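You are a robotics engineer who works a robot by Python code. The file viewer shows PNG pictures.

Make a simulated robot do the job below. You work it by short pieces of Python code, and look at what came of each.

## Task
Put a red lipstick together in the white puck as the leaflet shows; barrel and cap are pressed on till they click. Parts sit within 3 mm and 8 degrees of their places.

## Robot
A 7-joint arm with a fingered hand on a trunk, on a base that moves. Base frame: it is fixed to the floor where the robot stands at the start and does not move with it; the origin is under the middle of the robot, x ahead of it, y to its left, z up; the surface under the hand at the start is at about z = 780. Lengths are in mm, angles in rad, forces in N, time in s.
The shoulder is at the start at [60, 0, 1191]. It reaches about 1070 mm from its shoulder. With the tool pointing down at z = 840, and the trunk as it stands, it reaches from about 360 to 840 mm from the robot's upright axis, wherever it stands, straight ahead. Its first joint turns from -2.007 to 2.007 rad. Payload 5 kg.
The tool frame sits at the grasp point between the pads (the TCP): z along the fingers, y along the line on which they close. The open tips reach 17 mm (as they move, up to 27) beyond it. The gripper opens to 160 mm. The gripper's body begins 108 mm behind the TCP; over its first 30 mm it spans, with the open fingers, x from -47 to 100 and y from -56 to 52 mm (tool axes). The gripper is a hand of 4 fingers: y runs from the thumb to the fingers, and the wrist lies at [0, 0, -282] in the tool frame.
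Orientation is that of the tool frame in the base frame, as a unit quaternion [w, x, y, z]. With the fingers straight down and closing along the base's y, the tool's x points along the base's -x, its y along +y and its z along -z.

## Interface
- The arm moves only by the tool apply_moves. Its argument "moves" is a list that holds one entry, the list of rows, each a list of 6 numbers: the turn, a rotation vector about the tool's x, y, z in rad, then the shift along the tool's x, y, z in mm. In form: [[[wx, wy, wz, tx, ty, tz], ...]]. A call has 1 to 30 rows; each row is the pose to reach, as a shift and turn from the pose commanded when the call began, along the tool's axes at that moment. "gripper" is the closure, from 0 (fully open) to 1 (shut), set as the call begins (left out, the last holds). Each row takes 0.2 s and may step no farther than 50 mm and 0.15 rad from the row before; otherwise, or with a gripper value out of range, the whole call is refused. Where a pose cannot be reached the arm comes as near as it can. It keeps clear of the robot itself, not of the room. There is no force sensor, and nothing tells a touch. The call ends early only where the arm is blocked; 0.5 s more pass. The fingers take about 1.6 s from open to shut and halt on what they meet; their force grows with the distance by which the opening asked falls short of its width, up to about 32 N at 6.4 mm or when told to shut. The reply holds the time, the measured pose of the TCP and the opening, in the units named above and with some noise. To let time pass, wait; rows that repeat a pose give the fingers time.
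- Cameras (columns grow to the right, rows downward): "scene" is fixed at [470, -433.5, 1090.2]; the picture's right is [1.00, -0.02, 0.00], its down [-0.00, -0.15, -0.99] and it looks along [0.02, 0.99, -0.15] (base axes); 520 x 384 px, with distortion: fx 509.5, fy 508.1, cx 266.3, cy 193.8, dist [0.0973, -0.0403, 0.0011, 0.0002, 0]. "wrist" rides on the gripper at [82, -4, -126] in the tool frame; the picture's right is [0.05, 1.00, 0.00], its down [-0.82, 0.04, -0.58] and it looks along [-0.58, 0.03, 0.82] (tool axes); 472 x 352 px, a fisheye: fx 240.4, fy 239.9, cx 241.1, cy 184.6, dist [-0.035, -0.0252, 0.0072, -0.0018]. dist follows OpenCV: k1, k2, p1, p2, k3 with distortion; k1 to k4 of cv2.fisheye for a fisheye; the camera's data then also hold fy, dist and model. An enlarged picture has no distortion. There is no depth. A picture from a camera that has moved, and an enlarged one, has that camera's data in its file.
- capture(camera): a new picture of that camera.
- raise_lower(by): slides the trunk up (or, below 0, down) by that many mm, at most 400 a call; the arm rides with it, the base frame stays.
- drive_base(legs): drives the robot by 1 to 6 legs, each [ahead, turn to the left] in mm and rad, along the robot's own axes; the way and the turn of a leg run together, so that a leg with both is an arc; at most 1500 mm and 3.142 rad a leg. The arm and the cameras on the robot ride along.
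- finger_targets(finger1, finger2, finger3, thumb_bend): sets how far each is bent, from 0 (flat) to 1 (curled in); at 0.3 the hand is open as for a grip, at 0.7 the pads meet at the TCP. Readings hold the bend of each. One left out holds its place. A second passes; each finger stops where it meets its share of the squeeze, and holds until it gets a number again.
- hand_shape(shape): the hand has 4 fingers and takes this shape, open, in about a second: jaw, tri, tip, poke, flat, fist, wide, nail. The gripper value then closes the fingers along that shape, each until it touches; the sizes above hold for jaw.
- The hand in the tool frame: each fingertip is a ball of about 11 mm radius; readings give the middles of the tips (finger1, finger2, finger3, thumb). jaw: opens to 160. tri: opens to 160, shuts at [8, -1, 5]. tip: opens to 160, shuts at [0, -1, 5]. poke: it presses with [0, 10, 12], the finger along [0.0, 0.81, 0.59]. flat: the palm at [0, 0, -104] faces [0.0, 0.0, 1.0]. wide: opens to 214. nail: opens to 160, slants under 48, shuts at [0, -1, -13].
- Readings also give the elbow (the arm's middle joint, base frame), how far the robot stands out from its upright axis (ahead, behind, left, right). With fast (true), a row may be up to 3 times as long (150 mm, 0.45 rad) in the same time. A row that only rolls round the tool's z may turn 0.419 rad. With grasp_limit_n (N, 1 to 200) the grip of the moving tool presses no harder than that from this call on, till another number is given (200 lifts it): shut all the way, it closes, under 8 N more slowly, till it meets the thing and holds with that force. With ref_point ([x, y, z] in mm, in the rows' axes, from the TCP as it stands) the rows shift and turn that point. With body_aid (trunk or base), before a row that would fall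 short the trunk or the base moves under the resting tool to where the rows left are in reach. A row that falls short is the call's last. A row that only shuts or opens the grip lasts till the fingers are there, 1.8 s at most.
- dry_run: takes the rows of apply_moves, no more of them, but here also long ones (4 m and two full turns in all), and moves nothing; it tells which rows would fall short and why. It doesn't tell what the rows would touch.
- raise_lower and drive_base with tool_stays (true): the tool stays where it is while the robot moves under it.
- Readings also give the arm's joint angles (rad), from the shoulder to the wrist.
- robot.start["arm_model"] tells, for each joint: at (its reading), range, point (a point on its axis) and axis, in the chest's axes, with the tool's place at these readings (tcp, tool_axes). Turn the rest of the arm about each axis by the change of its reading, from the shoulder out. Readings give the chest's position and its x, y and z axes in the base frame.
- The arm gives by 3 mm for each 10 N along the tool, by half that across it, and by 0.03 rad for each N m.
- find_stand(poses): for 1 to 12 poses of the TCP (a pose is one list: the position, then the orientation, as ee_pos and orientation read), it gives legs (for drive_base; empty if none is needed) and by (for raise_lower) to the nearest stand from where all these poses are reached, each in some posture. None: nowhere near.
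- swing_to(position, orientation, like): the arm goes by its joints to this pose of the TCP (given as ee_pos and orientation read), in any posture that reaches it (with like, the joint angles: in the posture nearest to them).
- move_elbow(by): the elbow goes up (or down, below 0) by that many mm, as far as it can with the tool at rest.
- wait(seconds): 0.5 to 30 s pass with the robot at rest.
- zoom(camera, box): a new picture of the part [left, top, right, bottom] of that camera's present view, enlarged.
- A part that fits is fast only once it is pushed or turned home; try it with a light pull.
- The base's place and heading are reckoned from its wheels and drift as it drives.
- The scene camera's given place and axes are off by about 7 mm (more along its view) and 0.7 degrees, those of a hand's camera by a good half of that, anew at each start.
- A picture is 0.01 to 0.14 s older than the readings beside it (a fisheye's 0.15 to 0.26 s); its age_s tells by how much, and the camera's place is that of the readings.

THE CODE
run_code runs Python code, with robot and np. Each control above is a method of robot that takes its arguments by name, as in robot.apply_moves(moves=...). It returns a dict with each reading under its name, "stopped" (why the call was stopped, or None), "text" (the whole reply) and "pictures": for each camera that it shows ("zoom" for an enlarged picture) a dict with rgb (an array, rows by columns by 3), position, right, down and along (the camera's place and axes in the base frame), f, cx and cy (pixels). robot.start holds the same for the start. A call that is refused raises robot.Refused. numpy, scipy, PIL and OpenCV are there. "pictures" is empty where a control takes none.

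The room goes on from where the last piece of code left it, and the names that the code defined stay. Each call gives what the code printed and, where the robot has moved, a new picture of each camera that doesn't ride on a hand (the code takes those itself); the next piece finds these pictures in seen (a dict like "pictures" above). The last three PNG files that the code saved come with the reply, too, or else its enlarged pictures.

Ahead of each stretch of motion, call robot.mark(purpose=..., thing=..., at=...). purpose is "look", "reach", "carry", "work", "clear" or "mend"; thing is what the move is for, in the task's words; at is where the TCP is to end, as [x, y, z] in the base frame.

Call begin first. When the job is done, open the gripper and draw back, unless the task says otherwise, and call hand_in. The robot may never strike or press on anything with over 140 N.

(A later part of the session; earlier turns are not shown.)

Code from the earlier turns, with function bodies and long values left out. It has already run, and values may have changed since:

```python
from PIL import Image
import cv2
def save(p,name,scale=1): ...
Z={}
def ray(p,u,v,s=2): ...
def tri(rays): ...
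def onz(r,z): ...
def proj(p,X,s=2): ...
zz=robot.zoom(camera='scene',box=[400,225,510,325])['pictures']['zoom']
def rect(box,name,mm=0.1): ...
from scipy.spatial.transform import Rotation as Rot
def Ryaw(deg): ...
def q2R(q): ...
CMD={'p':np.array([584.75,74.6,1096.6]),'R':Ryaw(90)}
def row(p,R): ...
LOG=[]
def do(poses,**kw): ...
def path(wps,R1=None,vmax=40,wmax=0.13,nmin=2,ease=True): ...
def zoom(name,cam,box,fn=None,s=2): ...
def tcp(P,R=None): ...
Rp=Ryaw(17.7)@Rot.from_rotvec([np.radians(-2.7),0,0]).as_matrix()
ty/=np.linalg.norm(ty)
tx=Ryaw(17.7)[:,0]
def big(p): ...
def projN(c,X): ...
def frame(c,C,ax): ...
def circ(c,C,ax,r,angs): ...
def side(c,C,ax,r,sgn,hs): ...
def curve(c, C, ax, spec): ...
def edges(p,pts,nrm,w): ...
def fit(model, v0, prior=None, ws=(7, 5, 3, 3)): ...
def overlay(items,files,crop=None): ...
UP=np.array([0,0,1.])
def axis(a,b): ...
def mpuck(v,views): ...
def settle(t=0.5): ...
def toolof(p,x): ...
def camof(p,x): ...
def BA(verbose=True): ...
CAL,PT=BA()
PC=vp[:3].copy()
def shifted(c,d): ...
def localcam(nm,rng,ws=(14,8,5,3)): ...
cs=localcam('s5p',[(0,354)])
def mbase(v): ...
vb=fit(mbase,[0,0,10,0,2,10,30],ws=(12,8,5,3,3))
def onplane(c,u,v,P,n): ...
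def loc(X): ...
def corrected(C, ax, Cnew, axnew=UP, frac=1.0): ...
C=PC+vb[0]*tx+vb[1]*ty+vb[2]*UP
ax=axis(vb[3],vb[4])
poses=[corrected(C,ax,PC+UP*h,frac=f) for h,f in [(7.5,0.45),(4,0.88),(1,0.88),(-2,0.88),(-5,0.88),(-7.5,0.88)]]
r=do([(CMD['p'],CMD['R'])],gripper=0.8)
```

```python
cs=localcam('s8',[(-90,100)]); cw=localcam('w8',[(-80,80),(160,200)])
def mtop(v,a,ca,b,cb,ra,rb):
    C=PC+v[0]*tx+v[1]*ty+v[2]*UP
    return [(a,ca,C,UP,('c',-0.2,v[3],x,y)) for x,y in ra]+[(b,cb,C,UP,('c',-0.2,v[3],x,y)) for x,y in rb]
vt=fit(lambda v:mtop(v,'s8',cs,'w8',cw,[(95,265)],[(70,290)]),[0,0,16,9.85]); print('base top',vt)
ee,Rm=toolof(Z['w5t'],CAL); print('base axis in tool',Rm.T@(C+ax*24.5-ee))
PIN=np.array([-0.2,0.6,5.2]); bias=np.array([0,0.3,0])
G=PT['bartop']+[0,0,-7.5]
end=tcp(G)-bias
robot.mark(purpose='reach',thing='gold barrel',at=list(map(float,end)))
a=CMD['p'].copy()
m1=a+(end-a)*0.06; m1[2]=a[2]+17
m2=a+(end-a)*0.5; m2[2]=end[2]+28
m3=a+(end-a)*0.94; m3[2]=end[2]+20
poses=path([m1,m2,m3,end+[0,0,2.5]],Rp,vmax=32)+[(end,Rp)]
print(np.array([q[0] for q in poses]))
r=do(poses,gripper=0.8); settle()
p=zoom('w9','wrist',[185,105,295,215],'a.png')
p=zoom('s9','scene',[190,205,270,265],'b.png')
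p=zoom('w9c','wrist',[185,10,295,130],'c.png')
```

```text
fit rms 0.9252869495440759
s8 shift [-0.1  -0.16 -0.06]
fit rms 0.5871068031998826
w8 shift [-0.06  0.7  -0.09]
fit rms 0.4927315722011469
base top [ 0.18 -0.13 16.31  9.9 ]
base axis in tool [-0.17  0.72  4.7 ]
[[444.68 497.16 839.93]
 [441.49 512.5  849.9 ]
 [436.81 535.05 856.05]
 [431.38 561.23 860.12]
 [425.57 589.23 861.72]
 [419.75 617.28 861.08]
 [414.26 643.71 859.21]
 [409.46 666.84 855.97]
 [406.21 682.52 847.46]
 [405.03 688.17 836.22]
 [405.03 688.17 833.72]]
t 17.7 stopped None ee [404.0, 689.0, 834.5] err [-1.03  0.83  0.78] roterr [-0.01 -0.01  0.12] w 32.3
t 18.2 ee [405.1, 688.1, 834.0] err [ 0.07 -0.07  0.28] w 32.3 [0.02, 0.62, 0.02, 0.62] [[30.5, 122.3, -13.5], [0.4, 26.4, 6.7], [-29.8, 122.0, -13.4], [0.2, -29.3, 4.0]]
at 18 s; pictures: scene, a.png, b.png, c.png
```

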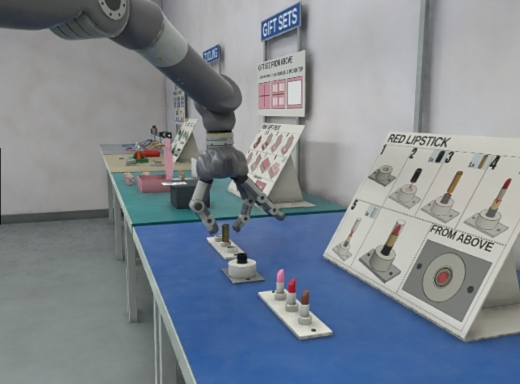

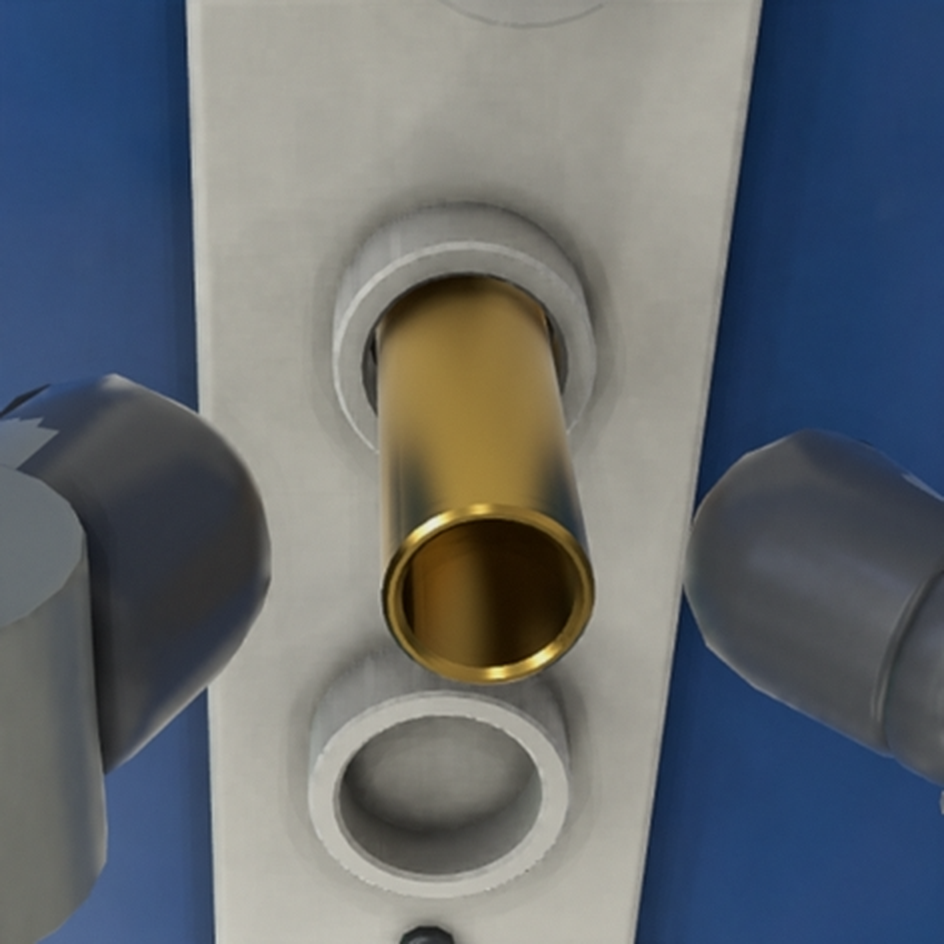

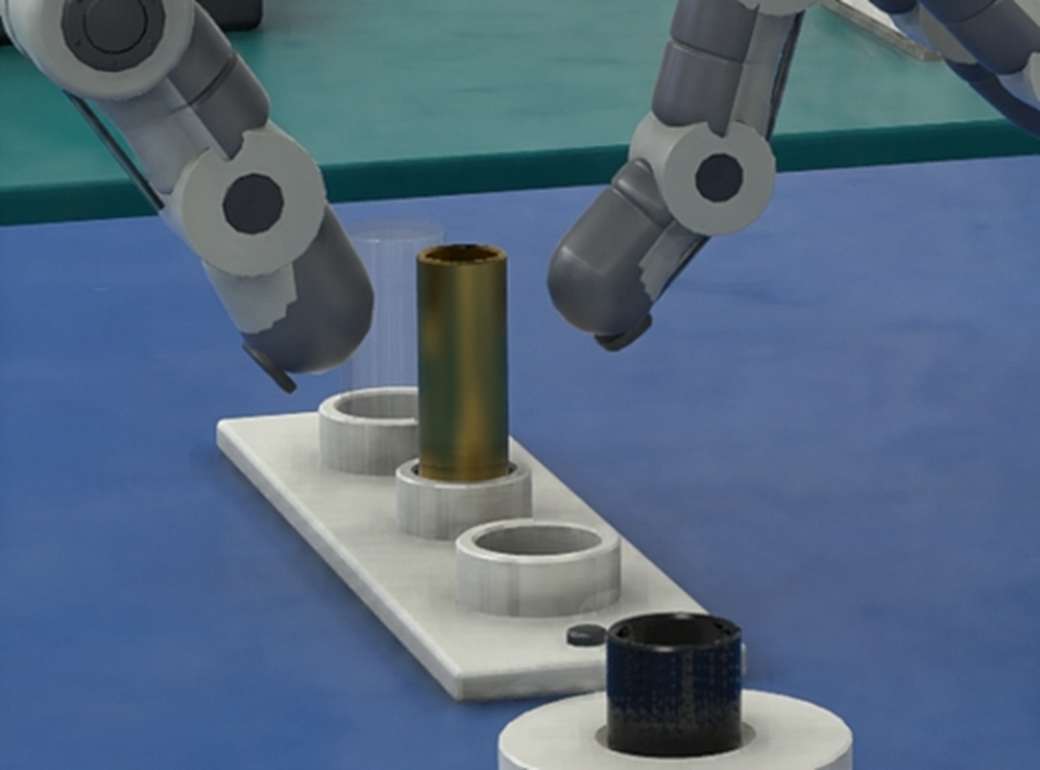

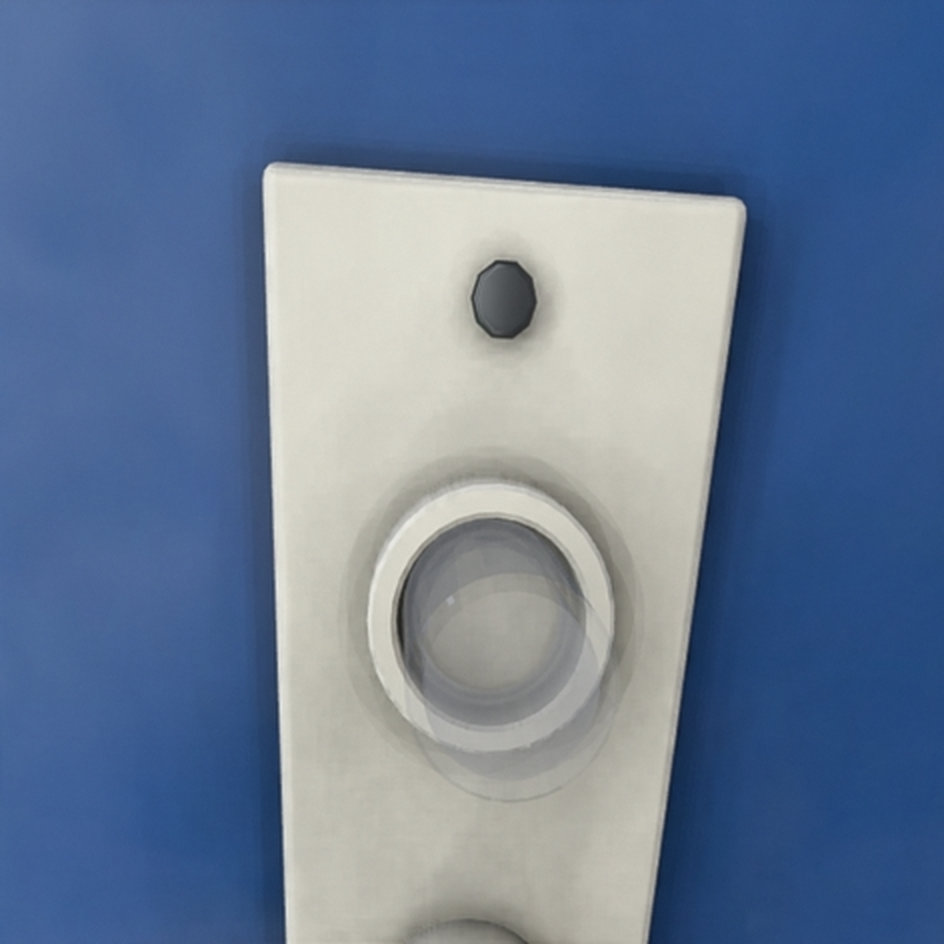

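```python
print(LOG[-1]['joint angles'],LOG[-1]['elbow'])
cs=camof(Z['s9'],CAL); cw=camof(Z['w9'],CAL)
def mbar0(v):
    C=v[:3]; ax=axis(v[4],v[5]); r=v[3]
    return [('s9',cs,C,ax,s) for s in [('c',-0.2,r-0.2,120,240),('s',r,1,-35,-3),('s',r,-1,-35,-3)]]+[('w9',cw,C,ax,s) for s in [('c',-0.5,r,100,260),('s',r,1,-30,-3),('s',r,-1,-30,-3)]]
v=fit(mbar0,np.r_[PT['bartop'],7.9,0,0],prior=lambda v:[v[4]/0.3,v[5]/0.3]); print(v)
ee,Rm=toolof(Z['w9'],CAL); print('in tool',Rm.T@(v[:3]-7.5*UP-ee))
overlay(mbar0(v),{'s9':'a.png','w9':'b.png'})
cc=camof(Z['w9c'],CAL); cr=camof(Z['rack'],CAL)
print('cap top',tri([ray(cc,514,690),ray(cr,330,167)]),'ring',tri([ray(cc,490,619),ray(cr,329,341)]))
```

```text
[-1.126, 1.34, -0.023, 0.656, -0.38, 1.312, 0.45] [226.1, 347.7, 1243.8]
fit rms 1.0317463777767095
[405.75 688.56 836.27   7.8    0.07   0.11]
in tool [0.19 0.54 5.13]
cap top (array([390.71, 736.7 , 829.5 ]), [0.2, 0.2]) ring (array([390.09, 737.11, 796.72]), [0.2, 0.2])
at 18 s; pictures: a.png, b.png
```

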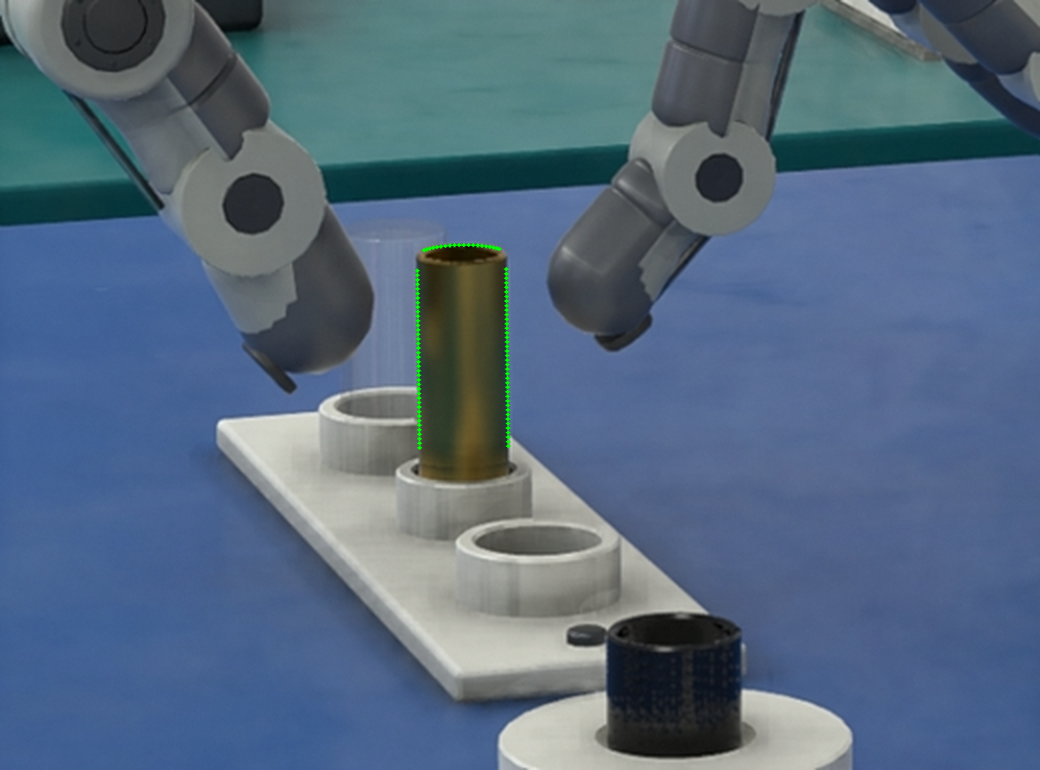

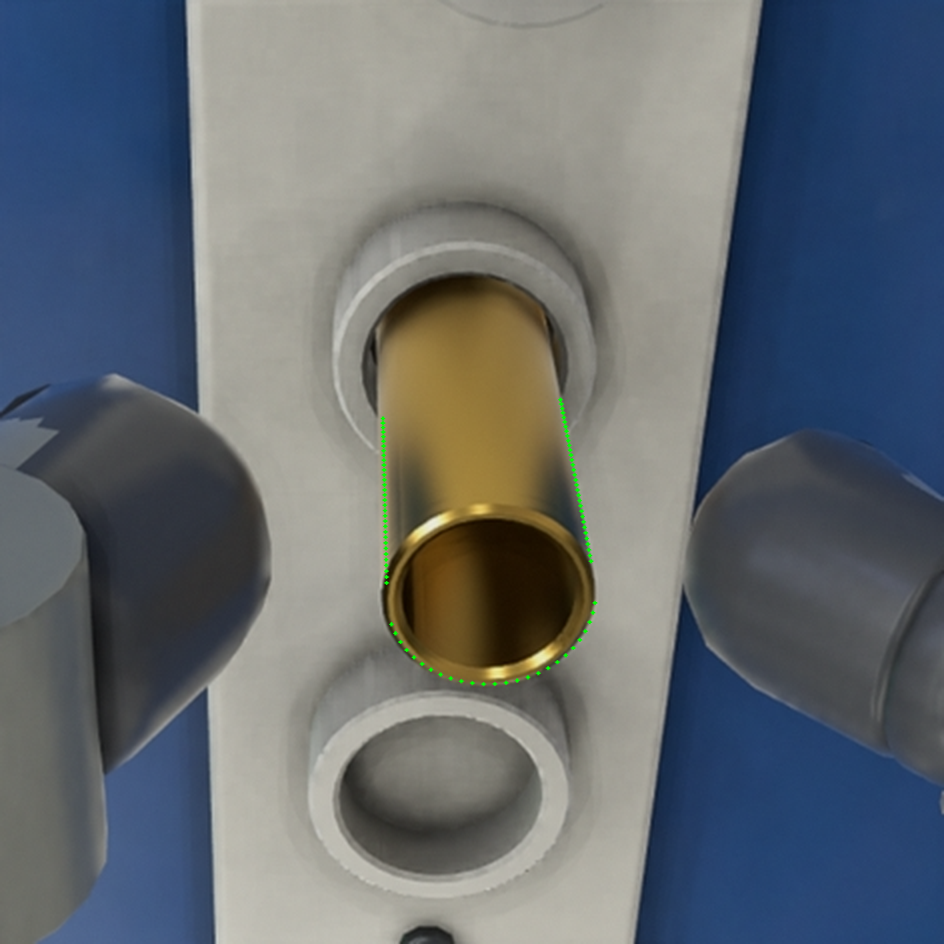

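```python
r=do([(CMD['p'],CMD['R'])],gripper=1.0,grasp_limit_n=25)
print(r['fingertips'],r['bend'])
p=zoom('w10','wrist',[185,105,295,215],'a.png')
p=zoom('s10','scene',[190,205,270,265],'b.png')
```

```text
t 19.9 stopped None ee [405.1, 688.0, 834.0] err [ 0.07 -0.17  0.28] roterr [-0.01 -0.01  0.12] w 12.6
[[30.6, 106.1, 0.2], [-0.2, 15.8, 5.7], [-30.2, 110.3, -3.8], [-0.4, -16.0, 3.2]] [0.16, 0.68, 0.13, 0.67]
at 20 s; pictures: scene, a.png, b.png
```

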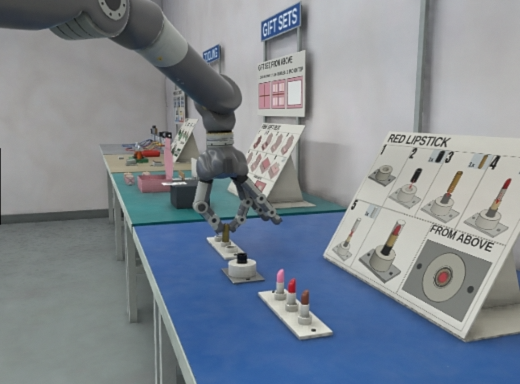

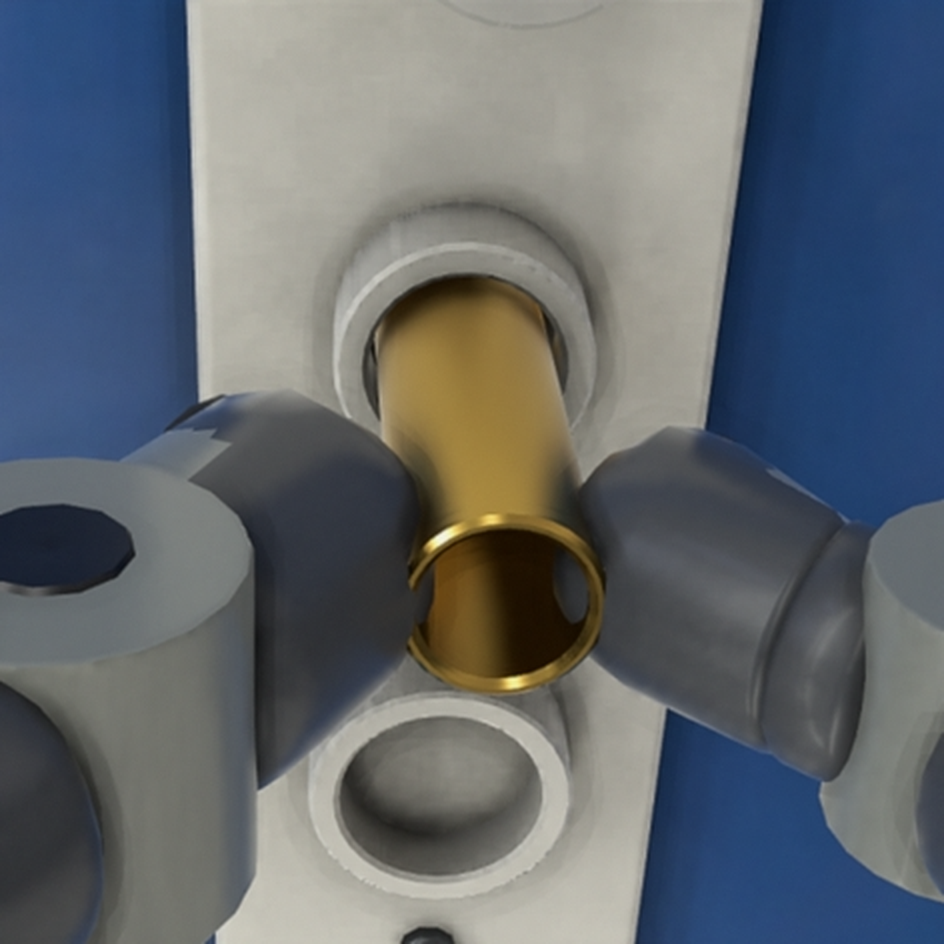

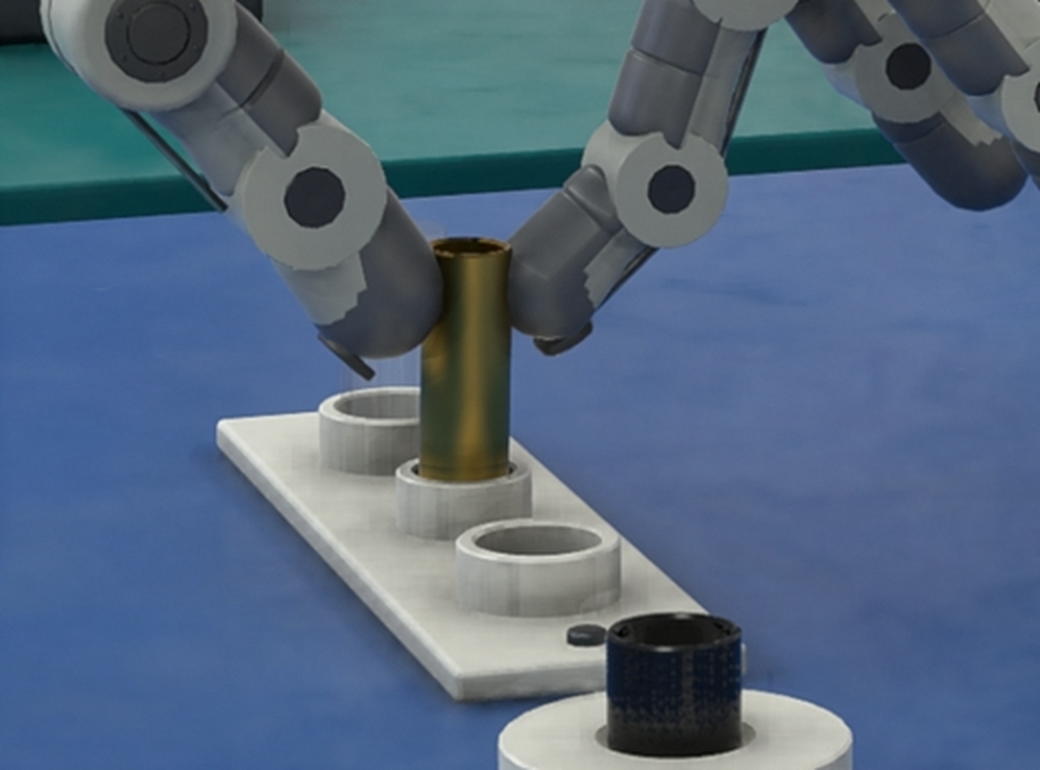

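```python
BT=PC+vt[0]*tx+vt[1]*ty+vt[2]*UP
a=CMD['p'].copy(); end=a+(BT+5*UP-np.array([405.7,688.5,790.5]))
robot.mark(purpose='carry',thing='gold barrel',at=list(map(float,end+[0,0,-28])))
def carry(a,end,lift,over,R1=None,vmax=32):
    R0=CMD['R']; poses=[(a+[0,0,h],R0) for h in lift]
    CMD['p']=poses[-1][0]
    top=max(end[2],poses[-1][0][2])+over
    m1=a+(end-a)*0.15; m1[2]=0.35*poses[-1][0][2]+0.65*top
    m2=a+(end-a)*0.55; m2[2]=top
    m3=a+(end-a)*0.9; m3[2]=end[2]+0.7*(top-end[2])
    poses+=path([m1,m2,m3,end+[0,0,1]],R1,vmax=vmax); poses.append((end,poses[-1][1])); CMD['p']=a
    return poses
poses=carry(a,end,[4,12,24],10)
r=do(poses); settle()
p=zoom('w11','wrist',[185,90,295,200],'a.png')
p=zoom('s11','scene',[203,215,283,275],'b.png')
```

```text
t 22.9 stopped None ee [446.2, 491.5, 872.0] err [0.07 0.38 0.11] roterr [-0.26  0.03  0.11] w 12.5
t 23.4 ee [446.3, 491.5, 872.0] err [0.17 0.38 0.11] w 12.5 [0.19, 0.68, 0.27, 0.67] [[30.0, 101.6, 1.9], [-0.2, 15.8, 5.7], [-29.4, 93.4, 3.0], [-0.4, -16.0, 3.2]]
at 23 s; pictures: scene, a.png, b.png
```

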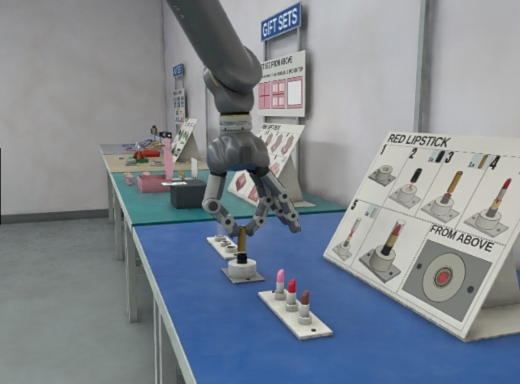

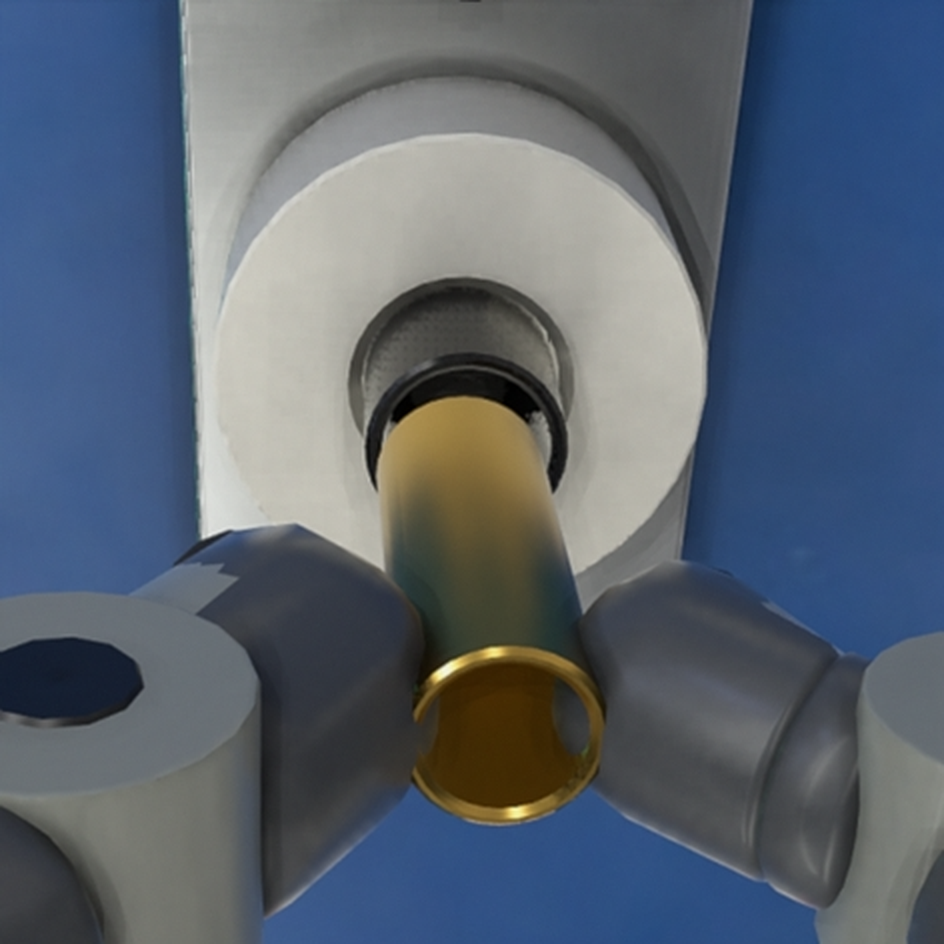

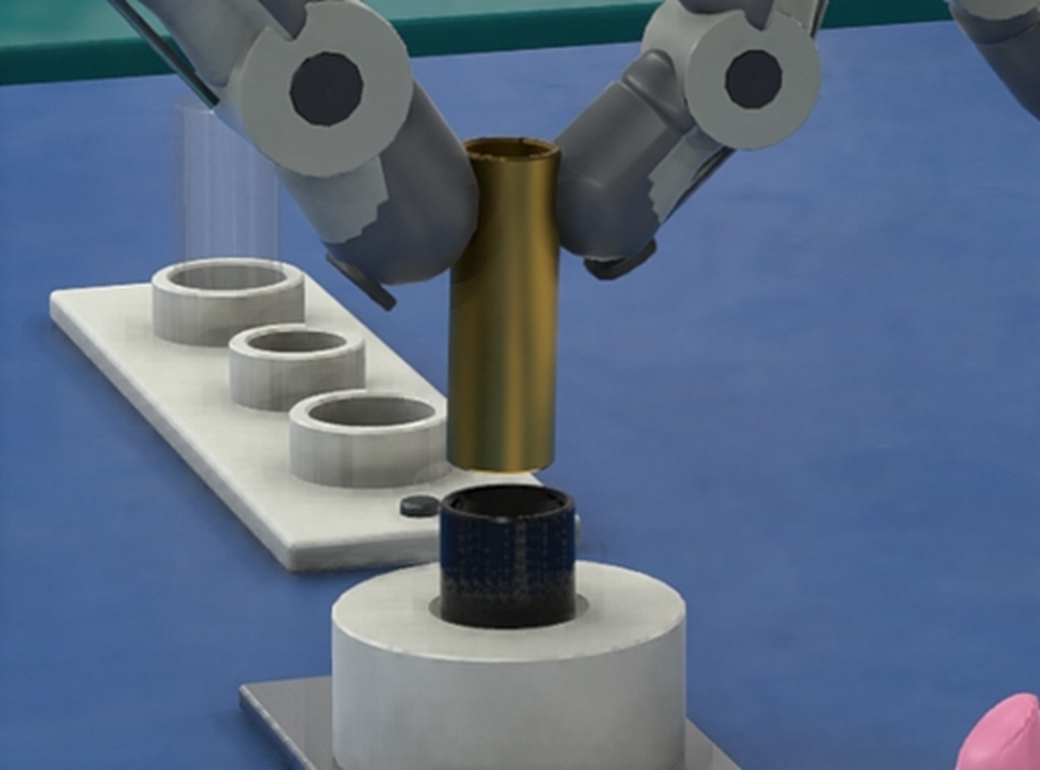

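```python
cs=localcam('s11',[(-100,100)]); cw=localcam('w11',[(-120,120)])
vt2=fit(lambda v:mtop(v,'s11',cs,'w11',cw,[(100,260)],[(-100,100)]),vt,ws=(4,3,3)); print('base top',vt2,vt)
def mbar(v):
    C=PC+v[0]*tx+v[1]*ty+v[2]*UP; ax=axis(v[3],v[4]); r=v[5]; L=v[6]
    return [('s11',cs,C,ax,s) for s in [('c',0.1,r-0.4,-50,50),('s',r,1,2,26),('s',r,-1,2,26),('c',L-0.1,r-0.4,130,230)]]+\
           [('w11',cw,C,ax,s) for s in [('c',0.5,r,-70,70),('s',r,1,3,15),('s',r,-1,3,18),('c',L-0.5,r,125,225)]]
vb=fit(mbar,[0,-1,22.5,0,2,7.9,47],ws=(12,8,5,3,3)); print(vb)
overlay(mbar(vb)+mtop(vt2,'s11',cs,'w11',cw,[(100,260)],[(-100,100)]),{'s11':'a.png','w11':'b.png'})
```

```text
fit rms 0.27749698538092943
s11 shift [ 0.07 -0.04 -0.01]
fit rms 0.36997893497570733
w11 shift [-0.42  0.41 -0.11]
fit rms 0.31300142868126385
base top [ 0.1  -0.12 16.3   9.89] [ 0.18 -0.13 16.31  9.9 ]
fit rms 0.6050529049648374
[ 0.6  -1.01 22.48  0.1   1.92  7.9  46.76]
at 23 s; pictures: a.png, b.png
```

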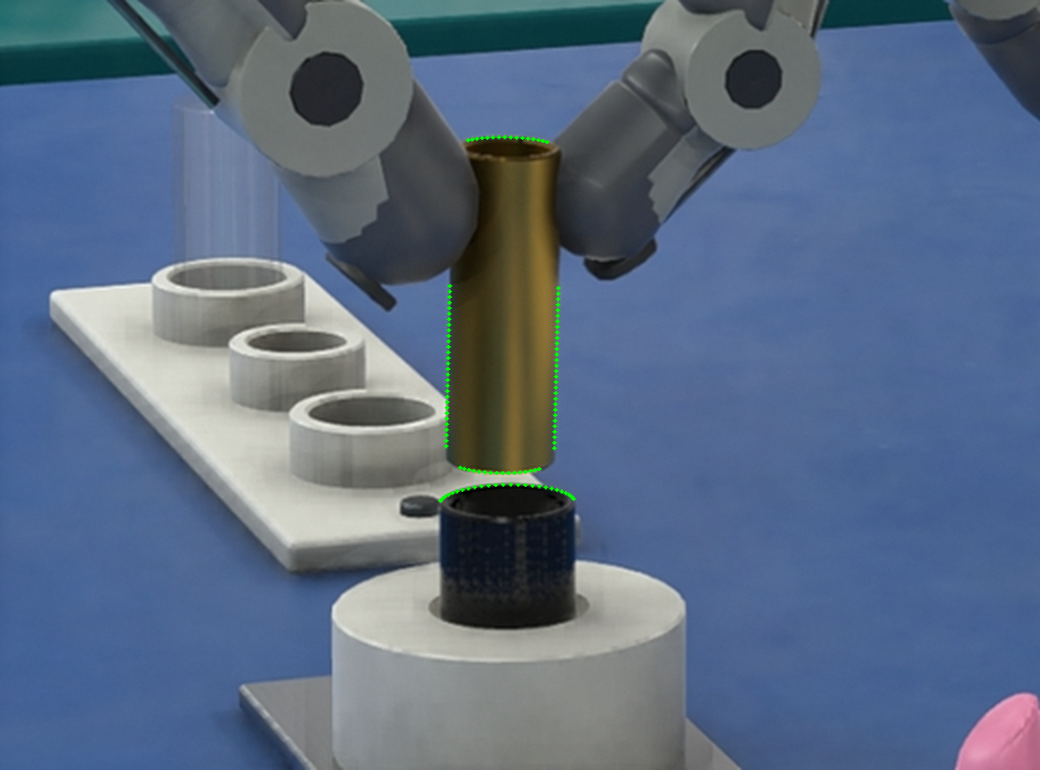

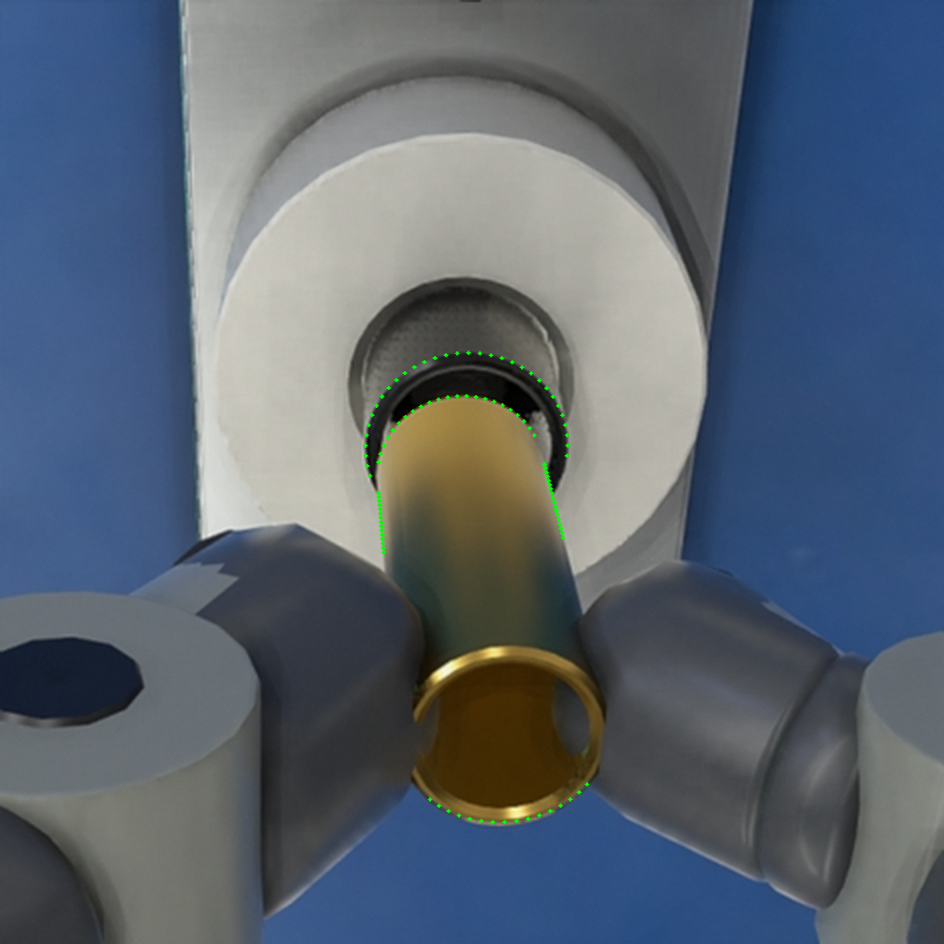

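```python
BT=PC+0.1*tx-0.1*ty+16.3*UP; AX=BT-16.3*UP
C=PC+vb[0]*tx+vb[1]*ty+vb[2]*UP; ax=axis(vb[3],vb[4])
poses=[corrected(C,ax,AX+UP*h,frac=f) for h,f in [(20.5,0.6),(18.3,1),(16.5,1),(14.5,1),(12.5,1),(10.3,1)]]
robot.mark(purpose='carry',thing='gold barrel',at=list(map(float,poses[-1][0])))
r=do(poses)
p=zoom('w12','wrist',[185,90,295,200],'a.png')
p=zoom('s12','scene',[203,215,283,275],'b.png')
```

```text
t 24.9 stopped None ee [445.1, 491.0, 859.6] err [-0.73  0.58 -0.09] roterr [0.   0.01 0.05] w 12.5
at 25 s; pictures: scene, a.png, b.png
```

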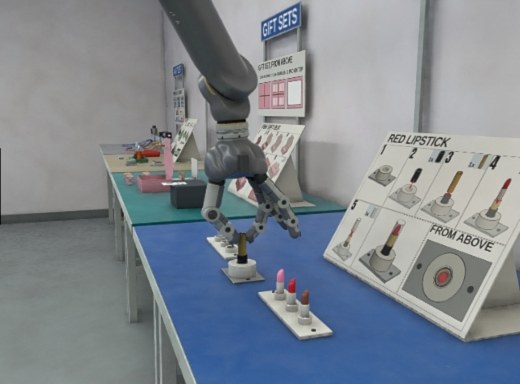

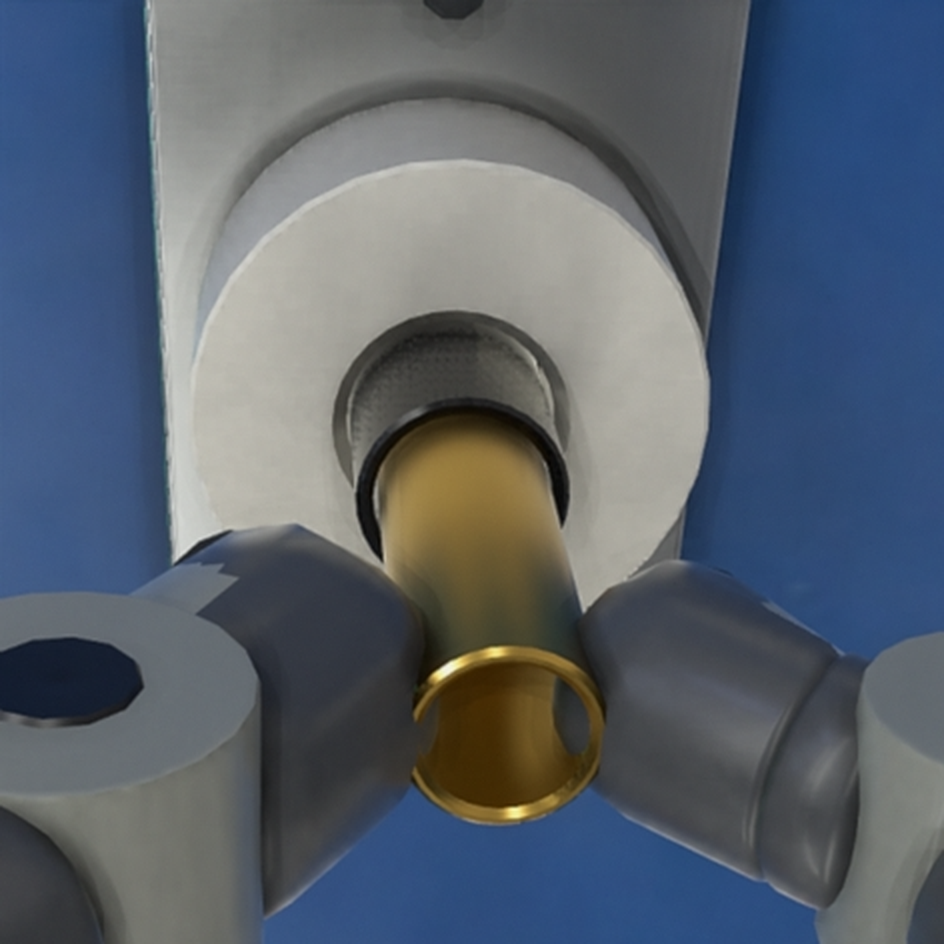

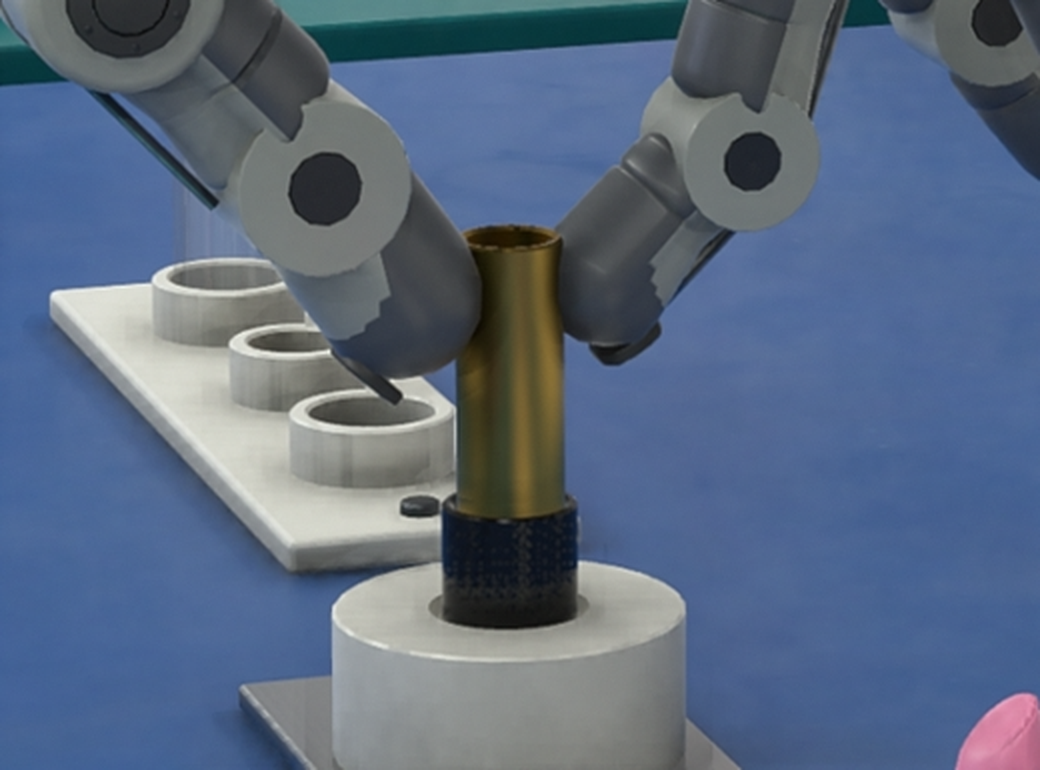

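```python
P12=CMD['p'].copy(); R12=CMD['R'].copy()
robot.mark(purpose='work',thing='gold barrel',at=list(map(float,P12-24*UP)))
r=do([(P12-UP*h,R12) for h in [3,7,11,15,18,20.5,22.5,24]])
print(r['fingertips'])
p=zoom('w13','wrist',[185,105,295,215],'a.png')
p=zoom('s13','scene',[203,222,283,282],'b.png')
def heightof(nm,r,h0,rng=(130,230)):
    c=camof(Z[nm],CAL)
    v=fit(lambda v:[(nm,c,AX+UP*v[0]+v[1]*np.array([1,0,0]),UP,('c',-0.1,r,*rng))],[h0,0],prior=lambda v:[v[1]/0.3],ws=(25,10,5,3)); return v
print(heightof('s12',7.5,57),heightof('s13',7.5,37))
```

```text
t 27.1 stopped None ee [446.4, 491.5, 839.8] err [0.57 1.08 4.11] roterr [ 0.22 -0.29 -0.1 ] w 13.0
[[30.0, 101.6, 1.9], [0.8, 15.8, 5.0], [-29.4, 93.4, 3.0], [0.2, -15.5, 2.7]]
fit rms 0.45694324356561206
fit rms 0.5559180784767594
[56.01  0.36] [38.17  0.54]
at 27 s; pictures: scene, a.png, b.png
```

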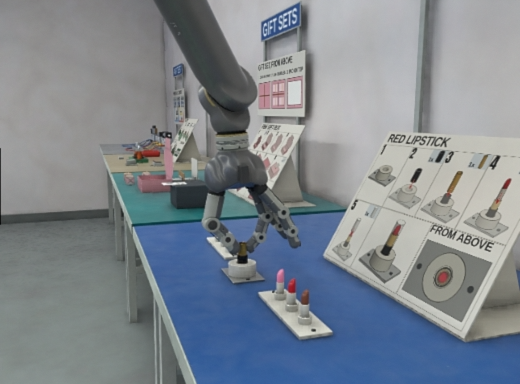

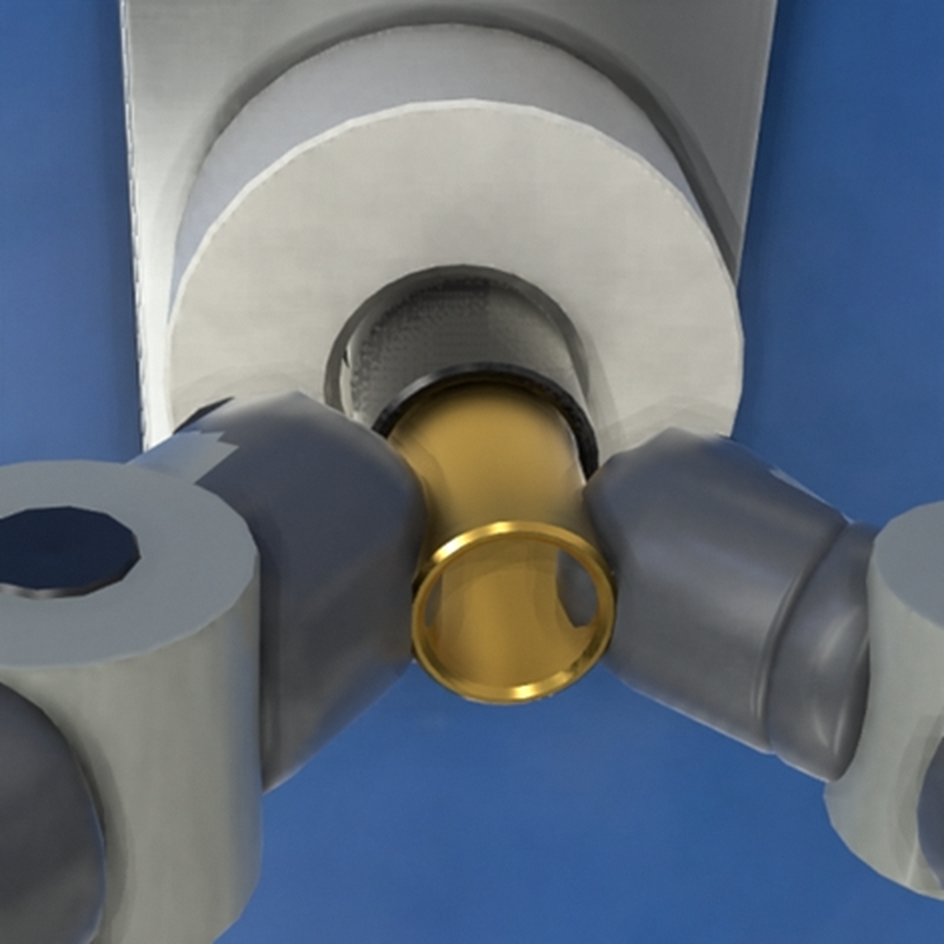

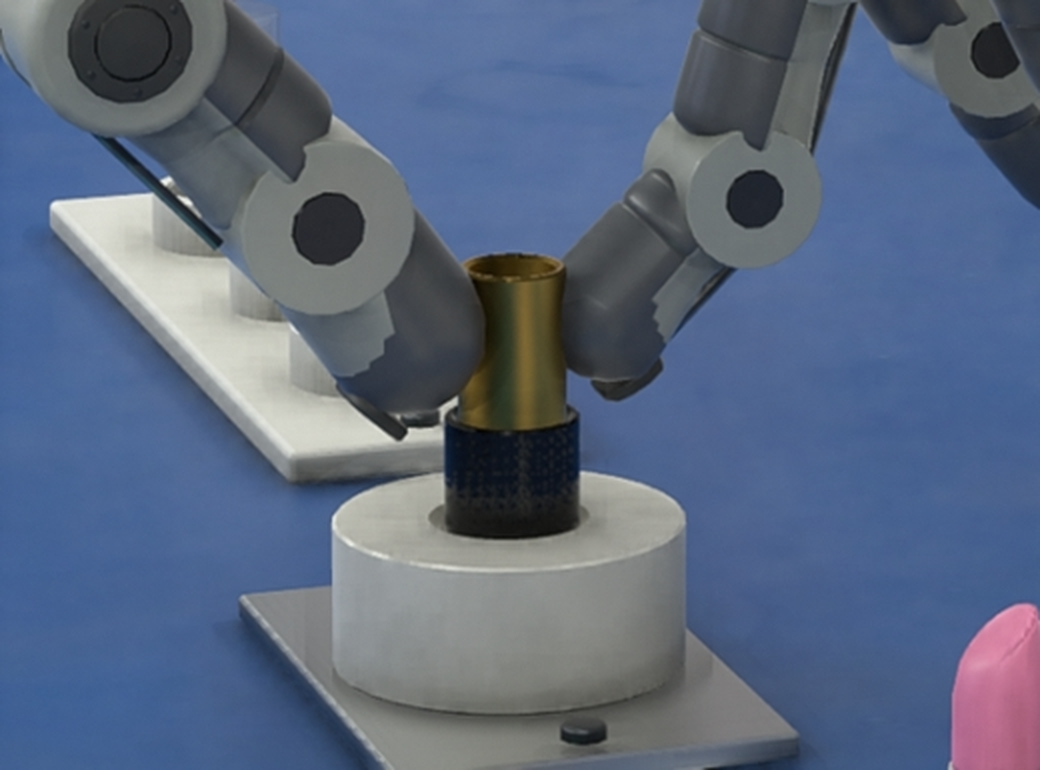

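```python
r=do([(P12-UP*h-0.5*ty,R12) for h in [25.5,27,28]])
print(r['fingertips'])
p=zoom('w14','wrist',[185,105,295,215],'a.png')
p=zoom('s14','scene',[203,222,283,282],'b.png')
print(heightof('s14',7.5,37))
rect([362,218,410,286],'c.png')
```

```text
t 27.7 stopped None ee [445.8, 490.6, 837.5] err [0.45 0.33 5.81] roterr [ 0.19 -0.13  0.06] w 13.0
[[30.0, 101.6, 1.9], [0.8, 15.8, 5.0], [-29.4, 93.4, 3.0], [0.2, -15.5, 2.7]]
fit rms 0.4156636831027194
[35.97  0.26]
Traceback (most recent call last):
  File "code33", line 6, in <module>
    rect([362,218,410,286],'c.png')
    ~~~~^^^^^^^^^^^^^^^^^^^^^^^^^^^
  File "code6", line 18, in rect
    oo,d=ray(p,u,w,1); X=oo+d*((P0-oo)@n)/(d@n); cs.append([(X-P0)@h,(X-P0)@v])
                                                                     ~~~~~~^~
ValueError: matmul: Input operand 1 has a mismatch in its core dimension 0, with gufunc signature (n?,k),(k,m?)->(n?,m?) (size 6 is different from 3)
at 28 s; pictures: scene, a.png, b.png
```

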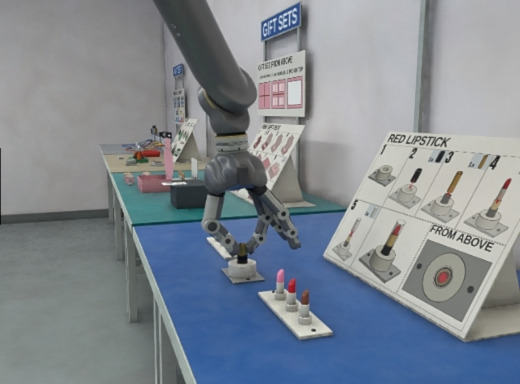

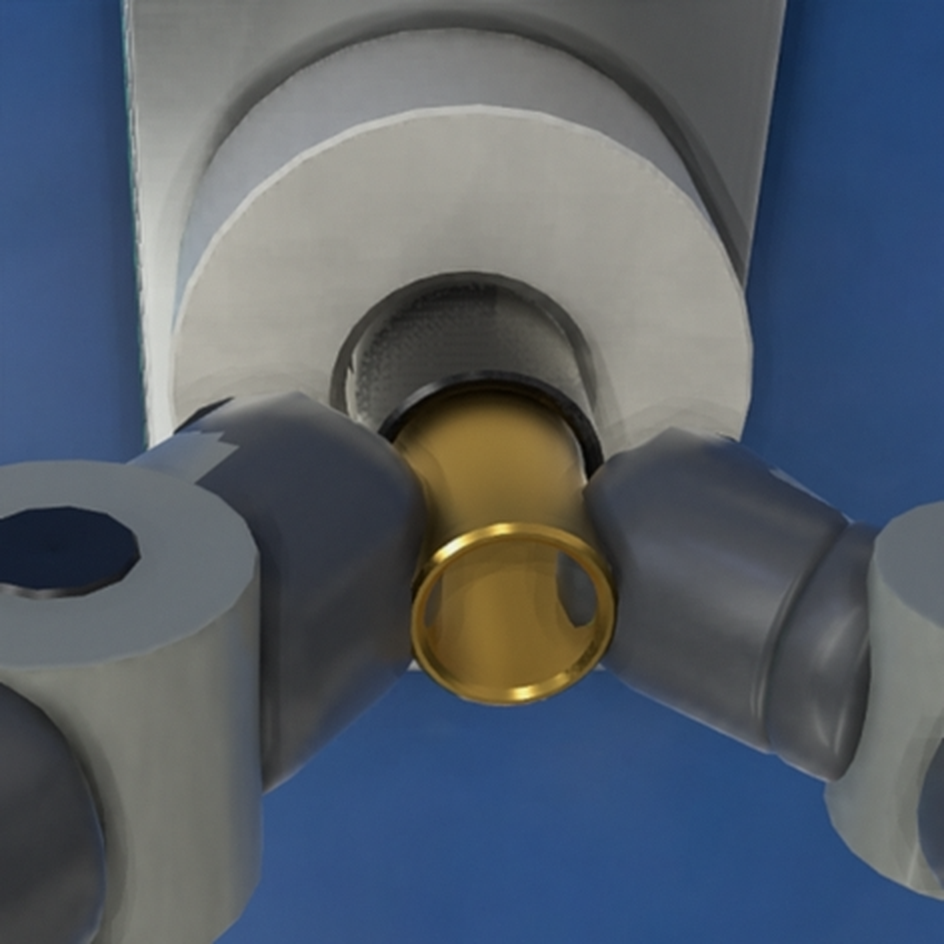

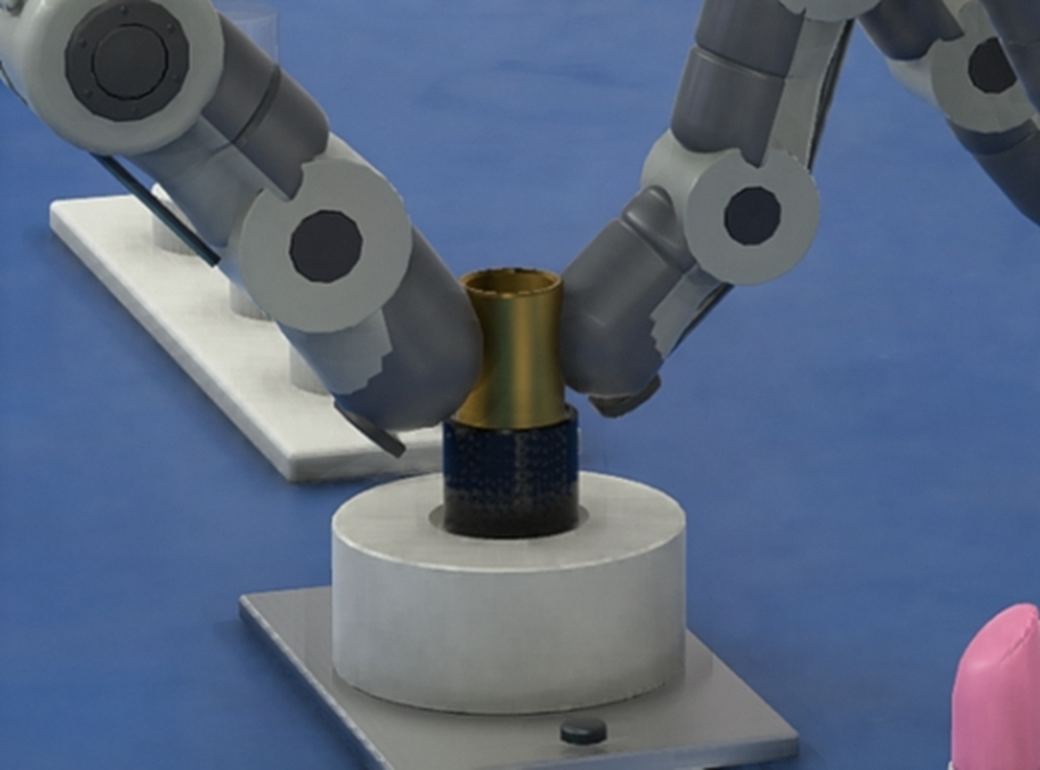

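```python
r=do([(P12-UP*h-0.6*ty,R12) for h in [29.3,30.5]])
p=zoom('s15','scene',[203,222,283,282],'b.png')
print(heightof('s15',7.5,36))
def rect(box,name):
    rr=[ray(zz,*q)[1] for q in [(321,114),(802,290),(569,742),(120,495)]]
    h=np.array([0.303,-0.953,0]); v=np.array([-0.49,-0.195,-0.849]); n=np.cross(h,v); n/=np.linalg.norm(n); v=np.cross(n,h)
    P0=np.array(zz['position'])+rr[0]*800
    p=robot.zoom(camera='scene',box=box)['pictures']['zoom']; H_,W_=p['rgb'].shape[:2]; cs_=[]
    for u,w in [(0,0),(W_,0),(W_,H_),(0,H_)]:
        oo,d=ray(p,u,w,1); X=oo+d*((P0-oo)@n)/(d@n); cs_.append([(X-P0)@h,(X-P0)@v])
    cs_=np.array(cs_); mid=cs_.mean(0); mm=0.13; lo=mid-np.array([500,500])*mm
    M=cv2.getPerspectiveTransform(np.float32([(0,0),(W_,0),(W_,H_),(0,H_)]),np.float32((cs_-lo)/mm))
    Image.fromarray(cv2.warpPerspective(np.asarray(p['rgb']),M,(1000,1000),flags=cv2.INTER_CUBIC)).save(name)
rect([362,214,410,282],'c.png')
```

```text
t 28.6 stopped None ee [446.3, 490.5, 831.4] err [1.04 0.26 2.21] roterr [ 0.13 -0.22 -0.1 ] w 12.4
fit rms 0.33623717231091765
[35.73 -0.03]
at 29 s; pictures: scene, b.png, c.png
```

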